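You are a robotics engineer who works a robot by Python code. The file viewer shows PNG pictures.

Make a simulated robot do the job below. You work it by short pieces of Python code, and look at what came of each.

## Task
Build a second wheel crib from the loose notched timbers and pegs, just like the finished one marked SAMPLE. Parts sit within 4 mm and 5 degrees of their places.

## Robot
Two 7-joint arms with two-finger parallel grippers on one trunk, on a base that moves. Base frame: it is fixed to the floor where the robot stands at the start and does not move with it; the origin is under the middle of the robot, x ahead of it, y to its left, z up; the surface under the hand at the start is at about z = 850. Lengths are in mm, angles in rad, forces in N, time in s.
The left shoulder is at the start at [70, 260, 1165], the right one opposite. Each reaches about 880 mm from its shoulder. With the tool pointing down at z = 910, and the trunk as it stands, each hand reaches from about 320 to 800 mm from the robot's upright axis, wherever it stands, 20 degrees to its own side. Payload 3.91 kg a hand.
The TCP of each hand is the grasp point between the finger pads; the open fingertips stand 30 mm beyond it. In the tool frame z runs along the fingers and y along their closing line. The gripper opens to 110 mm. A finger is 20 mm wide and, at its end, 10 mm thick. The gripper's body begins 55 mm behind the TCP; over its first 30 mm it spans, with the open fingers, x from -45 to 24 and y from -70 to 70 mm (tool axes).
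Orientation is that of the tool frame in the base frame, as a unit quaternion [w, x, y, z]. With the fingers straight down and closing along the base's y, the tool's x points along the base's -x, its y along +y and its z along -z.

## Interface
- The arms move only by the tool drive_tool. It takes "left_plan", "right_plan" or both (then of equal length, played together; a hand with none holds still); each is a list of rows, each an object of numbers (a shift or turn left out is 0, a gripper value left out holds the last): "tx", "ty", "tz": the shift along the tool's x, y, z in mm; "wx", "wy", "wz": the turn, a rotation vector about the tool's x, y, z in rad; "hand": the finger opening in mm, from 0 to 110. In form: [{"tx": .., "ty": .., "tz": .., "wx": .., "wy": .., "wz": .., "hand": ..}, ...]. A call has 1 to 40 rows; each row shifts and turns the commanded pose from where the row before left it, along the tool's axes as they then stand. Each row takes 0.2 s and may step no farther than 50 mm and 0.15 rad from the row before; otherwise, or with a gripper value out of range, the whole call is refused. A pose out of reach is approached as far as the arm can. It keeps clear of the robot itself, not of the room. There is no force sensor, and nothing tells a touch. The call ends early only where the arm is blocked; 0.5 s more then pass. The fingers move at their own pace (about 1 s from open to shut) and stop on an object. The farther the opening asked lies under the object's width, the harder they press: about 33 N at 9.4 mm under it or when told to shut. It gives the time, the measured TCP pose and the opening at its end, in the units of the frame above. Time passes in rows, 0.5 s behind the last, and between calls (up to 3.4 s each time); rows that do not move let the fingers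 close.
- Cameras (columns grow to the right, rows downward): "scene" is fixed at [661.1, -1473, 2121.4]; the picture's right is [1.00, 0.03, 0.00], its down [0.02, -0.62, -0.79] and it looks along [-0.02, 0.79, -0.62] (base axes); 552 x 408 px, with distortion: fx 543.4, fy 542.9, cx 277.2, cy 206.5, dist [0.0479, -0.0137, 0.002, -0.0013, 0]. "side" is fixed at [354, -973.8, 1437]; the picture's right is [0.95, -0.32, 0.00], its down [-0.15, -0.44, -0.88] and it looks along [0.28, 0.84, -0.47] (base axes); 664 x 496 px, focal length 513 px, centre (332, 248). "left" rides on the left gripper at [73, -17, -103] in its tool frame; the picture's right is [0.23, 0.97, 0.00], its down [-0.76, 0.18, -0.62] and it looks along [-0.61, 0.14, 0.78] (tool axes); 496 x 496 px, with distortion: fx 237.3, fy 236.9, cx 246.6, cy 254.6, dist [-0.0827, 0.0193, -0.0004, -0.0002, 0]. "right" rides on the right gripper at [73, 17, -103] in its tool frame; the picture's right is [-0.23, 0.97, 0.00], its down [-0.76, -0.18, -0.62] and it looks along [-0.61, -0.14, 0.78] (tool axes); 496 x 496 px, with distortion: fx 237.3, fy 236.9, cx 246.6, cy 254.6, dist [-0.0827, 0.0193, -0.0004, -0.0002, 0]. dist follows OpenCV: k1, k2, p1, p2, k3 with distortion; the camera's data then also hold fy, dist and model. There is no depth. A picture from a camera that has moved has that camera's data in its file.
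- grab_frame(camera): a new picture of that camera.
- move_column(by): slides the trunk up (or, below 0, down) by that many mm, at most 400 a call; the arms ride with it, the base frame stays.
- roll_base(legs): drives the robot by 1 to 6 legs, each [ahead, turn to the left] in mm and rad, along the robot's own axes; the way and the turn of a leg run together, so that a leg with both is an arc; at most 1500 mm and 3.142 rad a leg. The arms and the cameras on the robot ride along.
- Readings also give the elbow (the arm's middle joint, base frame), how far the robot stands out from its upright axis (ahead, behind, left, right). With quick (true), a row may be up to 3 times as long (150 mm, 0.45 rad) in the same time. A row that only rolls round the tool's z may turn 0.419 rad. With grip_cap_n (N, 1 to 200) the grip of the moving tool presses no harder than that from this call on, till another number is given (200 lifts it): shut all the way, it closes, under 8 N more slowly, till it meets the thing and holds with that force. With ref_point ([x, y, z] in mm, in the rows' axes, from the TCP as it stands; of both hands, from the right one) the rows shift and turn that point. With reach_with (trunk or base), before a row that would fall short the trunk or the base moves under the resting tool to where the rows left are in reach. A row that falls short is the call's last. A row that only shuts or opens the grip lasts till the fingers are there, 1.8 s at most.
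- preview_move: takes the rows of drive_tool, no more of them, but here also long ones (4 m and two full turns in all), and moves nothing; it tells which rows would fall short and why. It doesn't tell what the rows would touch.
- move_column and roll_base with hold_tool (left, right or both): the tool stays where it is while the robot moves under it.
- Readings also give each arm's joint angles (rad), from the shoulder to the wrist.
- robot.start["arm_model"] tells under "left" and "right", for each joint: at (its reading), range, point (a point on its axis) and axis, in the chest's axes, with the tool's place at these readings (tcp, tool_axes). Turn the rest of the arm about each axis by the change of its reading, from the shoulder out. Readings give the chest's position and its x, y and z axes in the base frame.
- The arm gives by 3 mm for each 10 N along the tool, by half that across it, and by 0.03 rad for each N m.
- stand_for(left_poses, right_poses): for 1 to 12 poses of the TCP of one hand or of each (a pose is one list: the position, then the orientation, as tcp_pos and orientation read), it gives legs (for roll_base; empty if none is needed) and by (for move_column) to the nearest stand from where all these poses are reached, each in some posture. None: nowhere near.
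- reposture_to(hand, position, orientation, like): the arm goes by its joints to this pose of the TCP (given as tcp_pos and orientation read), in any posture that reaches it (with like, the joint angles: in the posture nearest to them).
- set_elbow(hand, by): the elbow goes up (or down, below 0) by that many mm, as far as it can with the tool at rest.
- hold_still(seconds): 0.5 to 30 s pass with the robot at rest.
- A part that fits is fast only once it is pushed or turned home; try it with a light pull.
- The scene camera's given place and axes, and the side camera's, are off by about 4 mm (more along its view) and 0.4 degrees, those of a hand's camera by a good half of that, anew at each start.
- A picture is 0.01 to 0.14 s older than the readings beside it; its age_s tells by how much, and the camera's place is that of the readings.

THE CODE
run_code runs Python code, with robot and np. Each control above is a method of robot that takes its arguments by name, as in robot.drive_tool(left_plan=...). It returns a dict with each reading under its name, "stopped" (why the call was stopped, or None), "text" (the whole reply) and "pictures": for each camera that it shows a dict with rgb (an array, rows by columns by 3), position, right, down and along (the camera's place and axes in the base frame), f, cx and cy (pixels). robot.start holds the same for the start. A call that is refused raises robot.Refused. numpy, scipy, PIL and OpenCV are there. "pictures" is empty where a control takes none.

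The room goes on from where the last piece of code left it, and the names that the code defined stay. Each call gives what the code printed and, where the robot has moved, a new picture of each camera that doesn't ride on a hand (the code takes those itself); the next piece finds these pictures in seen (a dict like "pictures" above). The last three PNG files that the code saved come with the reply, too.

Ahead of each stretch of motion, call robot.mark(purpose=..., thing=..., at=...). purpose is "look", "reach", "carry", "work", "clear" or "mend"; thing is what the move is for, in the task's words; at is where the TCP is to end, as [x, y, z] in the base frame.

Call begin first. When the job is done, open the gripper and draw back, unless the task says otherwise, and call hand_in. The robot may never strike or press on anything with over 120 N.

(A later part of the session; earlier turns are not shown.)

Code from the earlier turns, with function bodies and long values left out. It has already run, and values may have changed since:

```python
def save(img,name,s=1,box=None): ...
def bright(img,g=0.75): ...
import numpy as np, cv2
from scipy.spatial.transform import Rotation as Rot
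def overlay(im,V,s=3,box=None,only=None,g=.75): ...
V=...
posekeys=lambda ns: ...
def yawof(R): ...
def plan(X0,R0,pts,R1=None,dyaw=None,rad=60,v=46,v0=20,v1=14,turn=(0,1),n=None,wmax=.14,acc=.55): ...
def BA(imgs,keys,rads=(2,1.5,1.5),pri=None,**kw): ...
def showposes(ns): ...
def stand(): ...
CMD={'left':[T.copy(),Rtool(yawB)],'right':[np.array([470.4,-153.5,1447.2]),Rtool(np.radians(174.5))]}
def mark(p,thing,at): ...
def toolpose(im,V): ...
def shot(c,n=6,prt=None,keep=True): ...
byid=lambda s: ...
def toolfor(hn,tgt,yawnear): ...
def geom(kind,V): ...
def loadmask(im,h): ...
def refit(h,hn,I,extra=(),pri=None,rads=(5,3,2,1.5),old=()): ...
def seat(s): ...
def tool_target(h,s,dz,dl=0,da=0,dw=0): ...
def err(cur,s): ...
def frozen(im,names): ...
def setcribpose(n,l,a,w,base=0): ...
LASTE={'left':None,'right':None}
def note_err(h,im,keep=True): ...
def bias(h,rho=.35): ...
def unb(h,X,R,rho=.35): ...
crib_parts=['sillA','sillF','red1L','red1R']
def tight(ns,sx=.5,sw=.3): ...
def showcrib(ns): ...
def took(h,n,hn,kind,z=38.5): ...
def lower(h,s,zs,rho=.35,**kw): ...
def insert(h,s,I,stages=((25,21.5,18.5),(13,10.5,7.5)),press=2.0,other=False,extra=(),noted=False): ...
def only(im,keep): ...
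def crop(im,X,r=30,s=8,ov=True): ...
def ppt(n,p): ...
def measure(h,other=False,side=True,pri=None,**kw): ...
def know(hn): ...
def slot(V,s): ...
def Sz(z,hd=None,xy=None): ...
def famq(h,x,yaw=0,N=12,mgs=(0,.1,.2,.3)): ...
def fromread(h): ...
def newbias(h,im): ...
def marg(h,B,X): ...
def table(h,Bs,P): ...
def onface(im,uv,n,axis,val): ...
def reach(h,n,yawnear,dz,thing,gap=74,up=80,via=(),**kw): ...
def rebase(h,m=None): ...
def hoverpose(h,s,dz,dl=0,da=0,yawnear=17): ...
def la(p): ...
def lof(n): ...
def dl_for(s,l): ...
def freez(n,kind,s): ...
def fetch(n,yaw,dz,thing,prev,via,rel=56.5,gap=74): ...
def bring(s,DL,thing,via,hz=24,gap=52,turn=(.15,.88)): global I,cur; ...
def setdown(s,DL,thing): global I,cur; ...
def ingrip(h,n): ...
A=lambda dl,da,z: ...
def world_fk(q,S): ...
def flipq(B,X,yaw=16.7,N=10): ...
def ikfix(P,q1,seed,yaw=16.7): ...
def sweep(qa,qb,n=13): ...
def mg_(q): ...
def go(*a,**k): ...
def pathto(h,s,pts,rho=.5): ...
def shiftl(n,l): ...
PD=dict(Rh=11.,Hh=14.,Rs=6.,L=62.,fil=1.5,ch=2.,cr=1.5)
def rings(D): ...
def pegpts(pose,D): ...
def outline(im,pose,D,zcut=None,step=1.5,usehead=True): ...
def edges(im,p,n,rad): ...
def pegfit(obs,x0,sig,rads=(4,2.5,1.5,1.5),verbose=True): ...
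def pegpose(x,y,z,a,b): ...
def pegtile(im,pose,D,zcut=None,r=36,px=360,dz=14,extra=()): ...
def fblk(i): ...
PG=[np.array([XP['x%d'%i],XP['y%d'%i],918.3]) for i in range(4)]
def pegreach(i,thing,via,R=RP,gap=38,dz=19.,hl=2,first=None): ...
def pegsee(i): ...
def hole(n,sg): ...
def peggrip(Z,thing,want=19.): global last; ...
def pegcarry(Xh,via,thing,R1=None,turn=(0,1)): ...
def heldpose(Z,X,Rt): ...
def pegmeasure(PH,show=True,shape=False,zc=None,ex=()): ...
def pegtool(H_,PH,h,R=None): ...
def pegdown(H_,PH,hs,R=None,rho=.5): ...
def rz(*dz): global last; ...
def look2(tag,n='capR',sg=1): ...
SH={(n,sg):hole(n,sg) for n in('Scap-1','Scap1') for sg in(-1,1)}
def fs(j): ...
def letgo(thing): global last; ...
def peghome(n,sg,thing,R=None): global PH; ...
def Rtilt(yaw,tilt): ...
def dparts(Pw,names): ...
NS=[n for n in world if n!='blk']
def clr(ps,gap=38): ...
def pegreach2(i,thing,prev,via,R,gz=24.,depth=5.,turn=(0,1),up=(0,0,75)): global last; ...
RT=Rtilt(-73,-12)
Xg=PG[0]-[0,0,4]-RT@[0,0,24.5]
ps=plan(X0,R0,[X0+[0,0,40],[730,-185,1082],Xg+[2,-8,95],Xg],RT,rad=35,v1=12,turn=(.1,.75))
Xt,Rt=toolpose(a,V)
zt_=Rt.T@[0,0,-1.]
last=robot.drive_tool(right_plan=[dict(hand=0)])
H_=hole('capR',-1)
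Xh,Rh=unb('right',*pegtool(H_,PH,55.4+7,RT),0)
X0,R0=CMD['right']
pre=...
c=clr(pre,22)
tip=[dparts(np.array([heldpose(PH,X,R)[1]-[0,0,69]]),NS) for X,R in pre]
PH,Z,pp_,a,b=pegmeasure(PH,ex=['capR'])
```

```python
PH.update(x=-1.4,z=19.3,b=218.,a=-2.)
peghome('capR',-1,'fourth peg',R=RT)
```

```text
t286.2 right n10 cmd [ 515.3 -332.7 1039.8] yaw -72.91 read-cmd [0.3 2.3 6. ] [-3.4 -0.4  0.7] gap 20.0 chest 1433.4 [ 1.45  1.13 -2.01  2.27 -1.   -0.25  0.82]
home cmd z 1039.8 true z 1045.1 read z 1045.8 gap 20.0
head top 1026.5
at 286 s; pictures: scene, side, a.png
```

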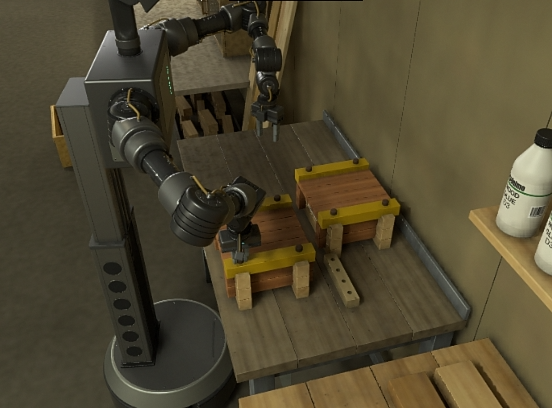

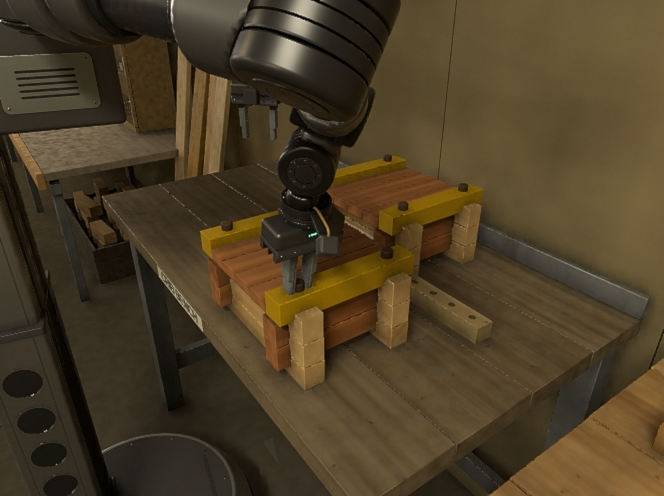

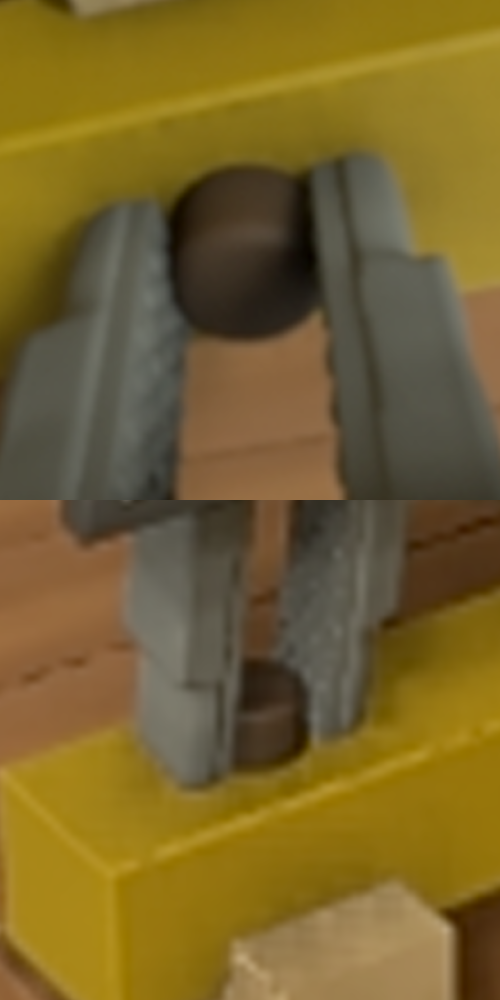

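```python
X0,R0=CMD['right']; d=R0.T@[0,0,4.5]; XE=np.array([630,-440,1135.])
X1=X0+[0,0,4.5]; ps=plan(X1,R0,[X1+[0,0,45],XE],R0,rad=30)
SH[('myRN',0)]=hole('capR',-1); c=clr(ps,50)
CMD['right']=[X1,R0]; t_=go(right=ps,preview=True); print(t_); assert 'every row' in t_
mark('clear','fourth peg',XE)
last=robot.drive_tool(right_plan=[dict(tx=float(d[0]),ty=float(d[1]),tz=float(d[2]),hand=44),dict(hand=44)])
go(right=ps,hr={2:70})
le=shot('left'); ri=shot('right',n=10); si=shot('side',n=14); sc=shot('scene',n=14)
ns=[n for n in crib_parts]
BA([le,ri,si,sc],posekeys(ns+['blk','smp']),pri=tight(ns+['blk','smp'],.8,.3),rads=(4,3,2,1.5)); showcrib(ns); showposes(['blk','smp'])
save(bright(si['rgb']),'a.png',4,(185,135,510,405)); save(overlay(ri,V,2),'b.png'); save(bright(sc['rgb']),'c.png',6,(195,145,415,320))
```

```text
('myRN', 0):20 ('myRN', 0):44 ('myRN', 0):69 ('myRN', 0):104 capR:129 capR:142
every row is in reach
t288.7 right n6 cmd [ 630. -440. 1135.] yaw -72.91 read-cmd [-0.7  1.5  0.6] [ 1.7  3.5 -1.9] gap 70.0 chest 1432.0 [ 1.74  1.22 -1.93  1.85 -1.27  0.19  0.43]
fit: [('le239', 901, 0.3), ('ri240', 638, 0.15), ('si241', 1147, 0.21), ('sc242', 619, 0.23)]
sillA [ -0.42 -89.71] yaw 0.1 | sillF [-0.58 90.47] yaw 0.8 | red1L [-110.59    0.42] yaw 3.1 | red1R [109.07   0.72] yaw 2.3 | midF [-0.77 89.61] yaw -3.5 | midN [ -0.22 -90.49] yaw -3.1 | red2L [-109.73    0.47] yaw 4.3 | red2R [109.78  -0.56] yaw 5.3 | topN [ -1.07 -90.9 ] yaw -4.6 | topF [-0.67 89.53] yaw -3.7 | pl1 [-80.52   0.69] yaw -1.5 | capL [-128.58   -0.3 ] yaw -1.0 | pl2 [-26.41  -0.59] yaw -1.5 | pl3 [25.71 -1.31] yaw 2.2 | pl4 [77.68 -1.55] yaw 2.4 | capR [126.4   -1.44] yaw 5.9 | 
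blk 820.0 -249.2 -73.07 | smp 845.2 49.0 -72.61 |
at 289 s; pictures: scene, side, a.png, b.png, c.png
```

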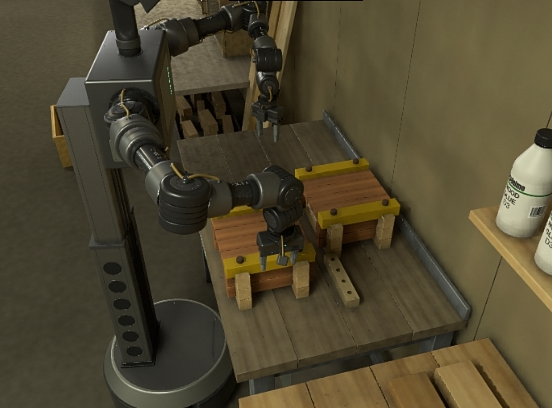

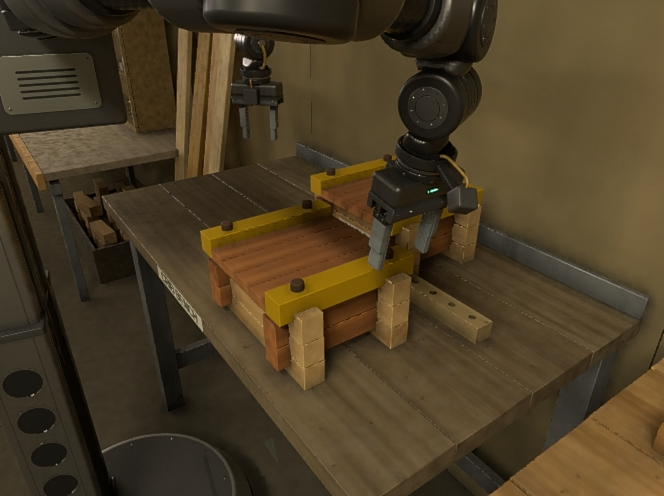

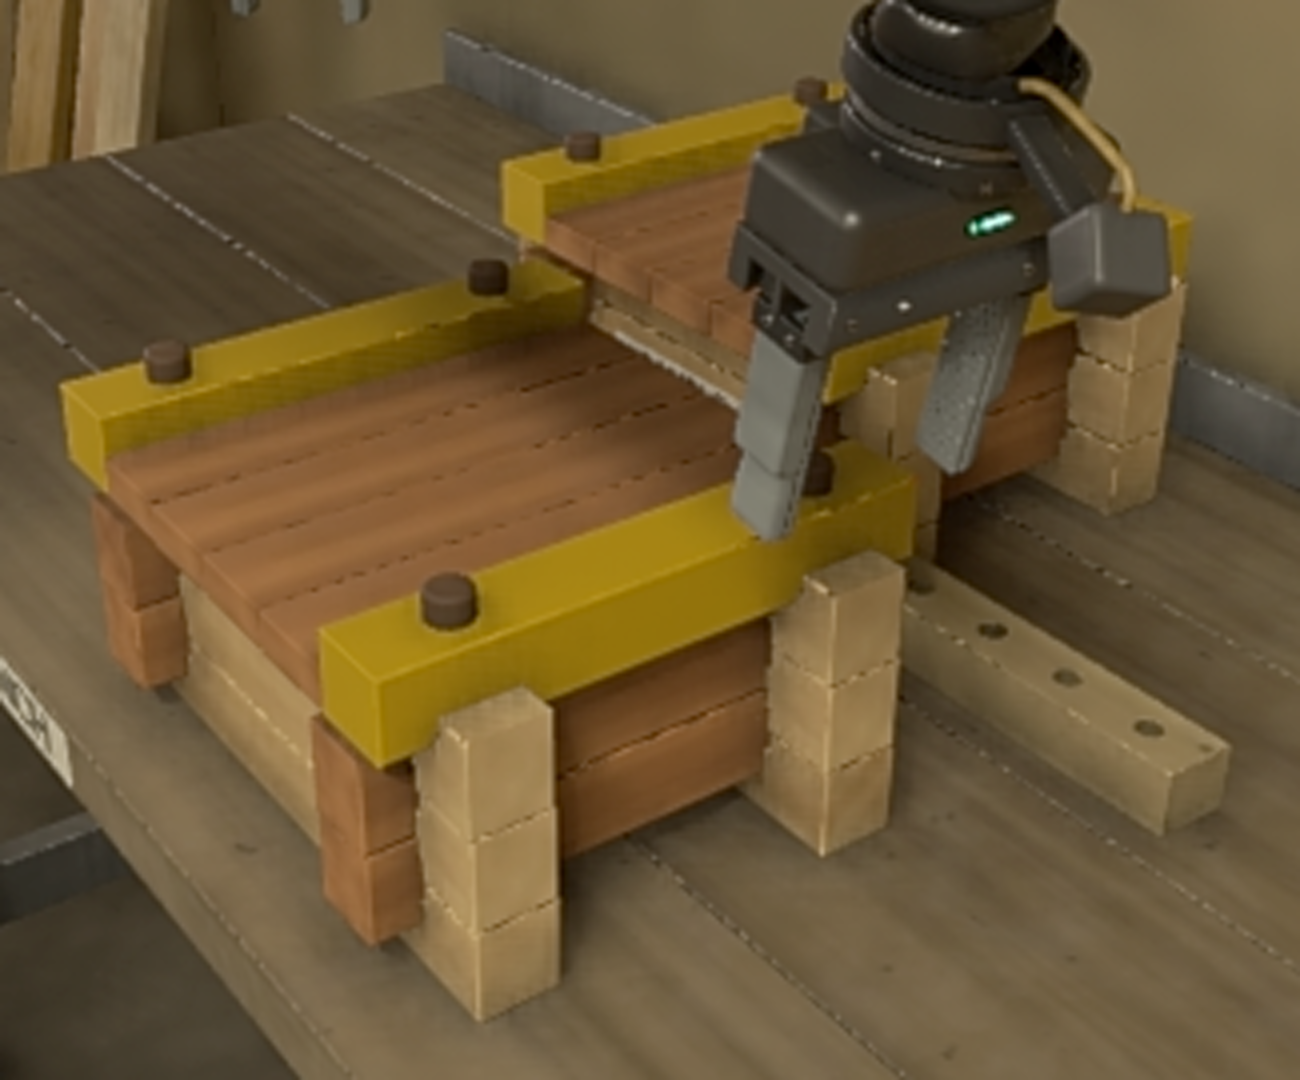

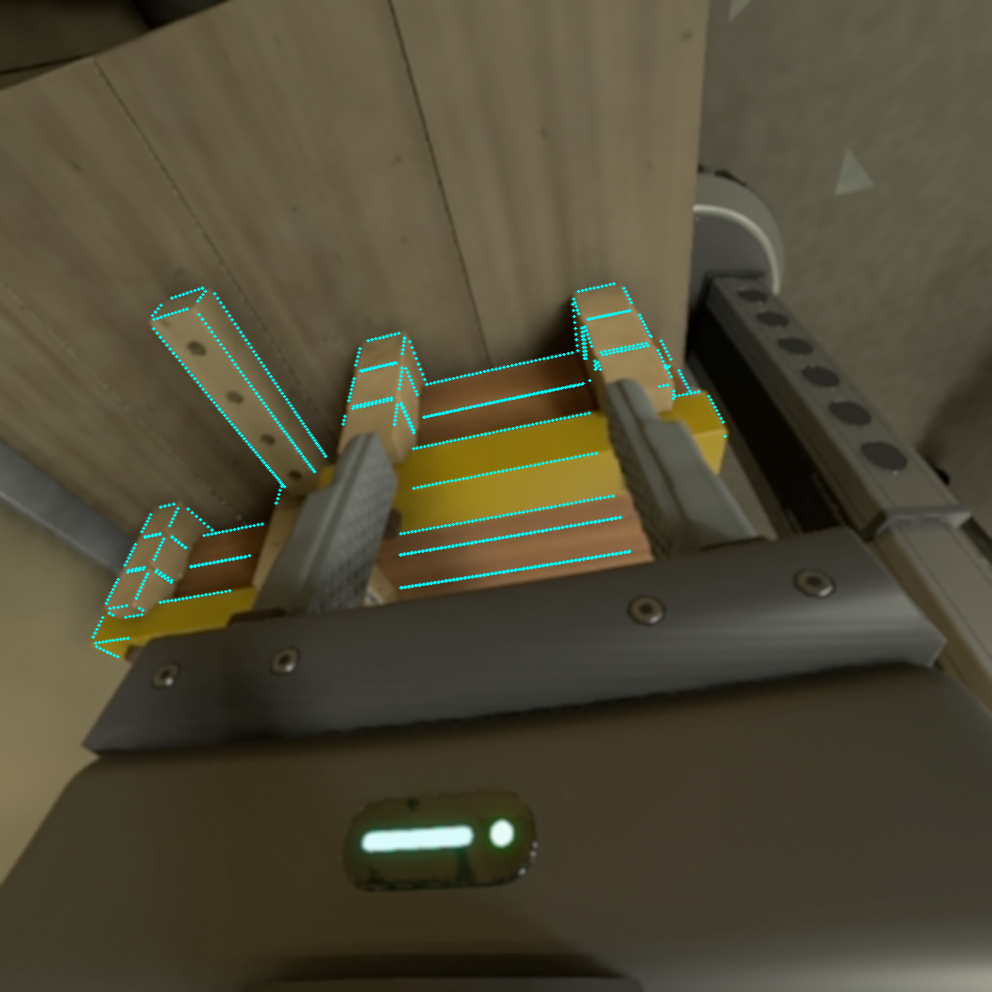

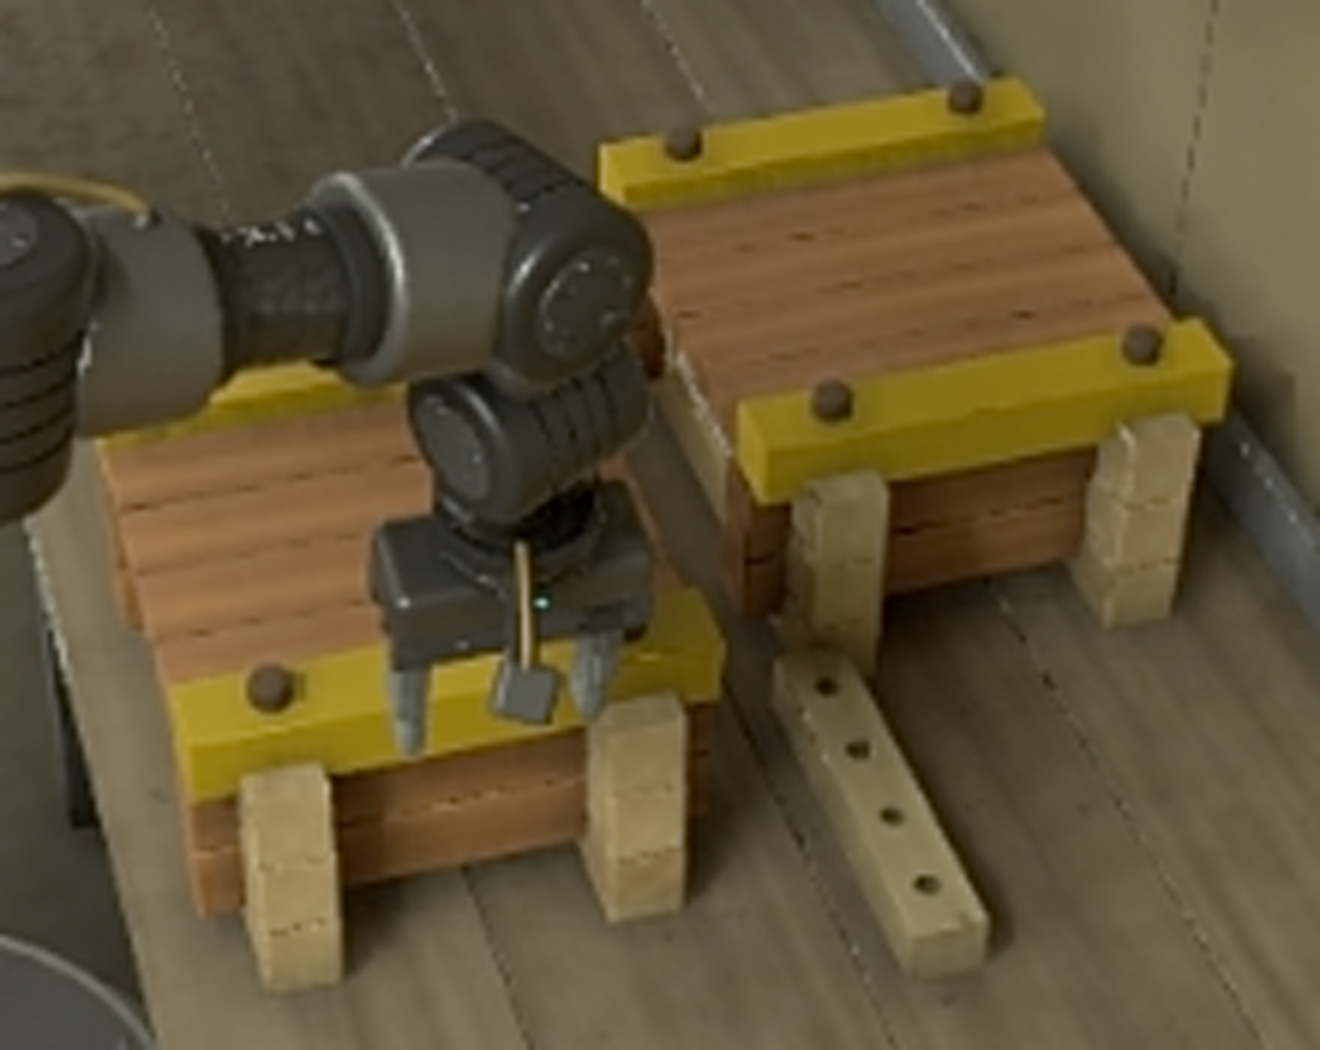

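```python
for (n,sg),im in ((('capL',-1),si),(('capL',1),si),(('capR',-1),si),(('capR',1),byid('si236'))):
    Hc_=hole(n,sg)
    f=lambda X,im:(pegpose(X['x'],X['y'],X['z'],0,0),dict(PD,L=PD['Hh']+.2,ch=.1,cr=.1))
    X_,S_=pegfit([(im,f,None,True)],dict(x=Hc_[0],y=Hc_[1],z=1026.),dict(x=.4,y=.4,z=3),rads=(2,2,1.5),verbose=False)
    print(n,sg,'head top %.1f (sample 1026.8)'%X_['z'])
print(last['left_finger_gap'],last['right_finger_gap'])
```

```text
capL -1 head top 1027.4 (sample 1026.8)
capL 1 head top 1026.4 (sample 1026.8)
capR -1 head top 1027.1 (sample 1026.8)
capR 1 head top 1027.1 (sample 1026.8)
59.6 70.0
at 289 s; pictures: none, as the robot has not moved
```

Request:
hand_in()

```text
Handed in.
```

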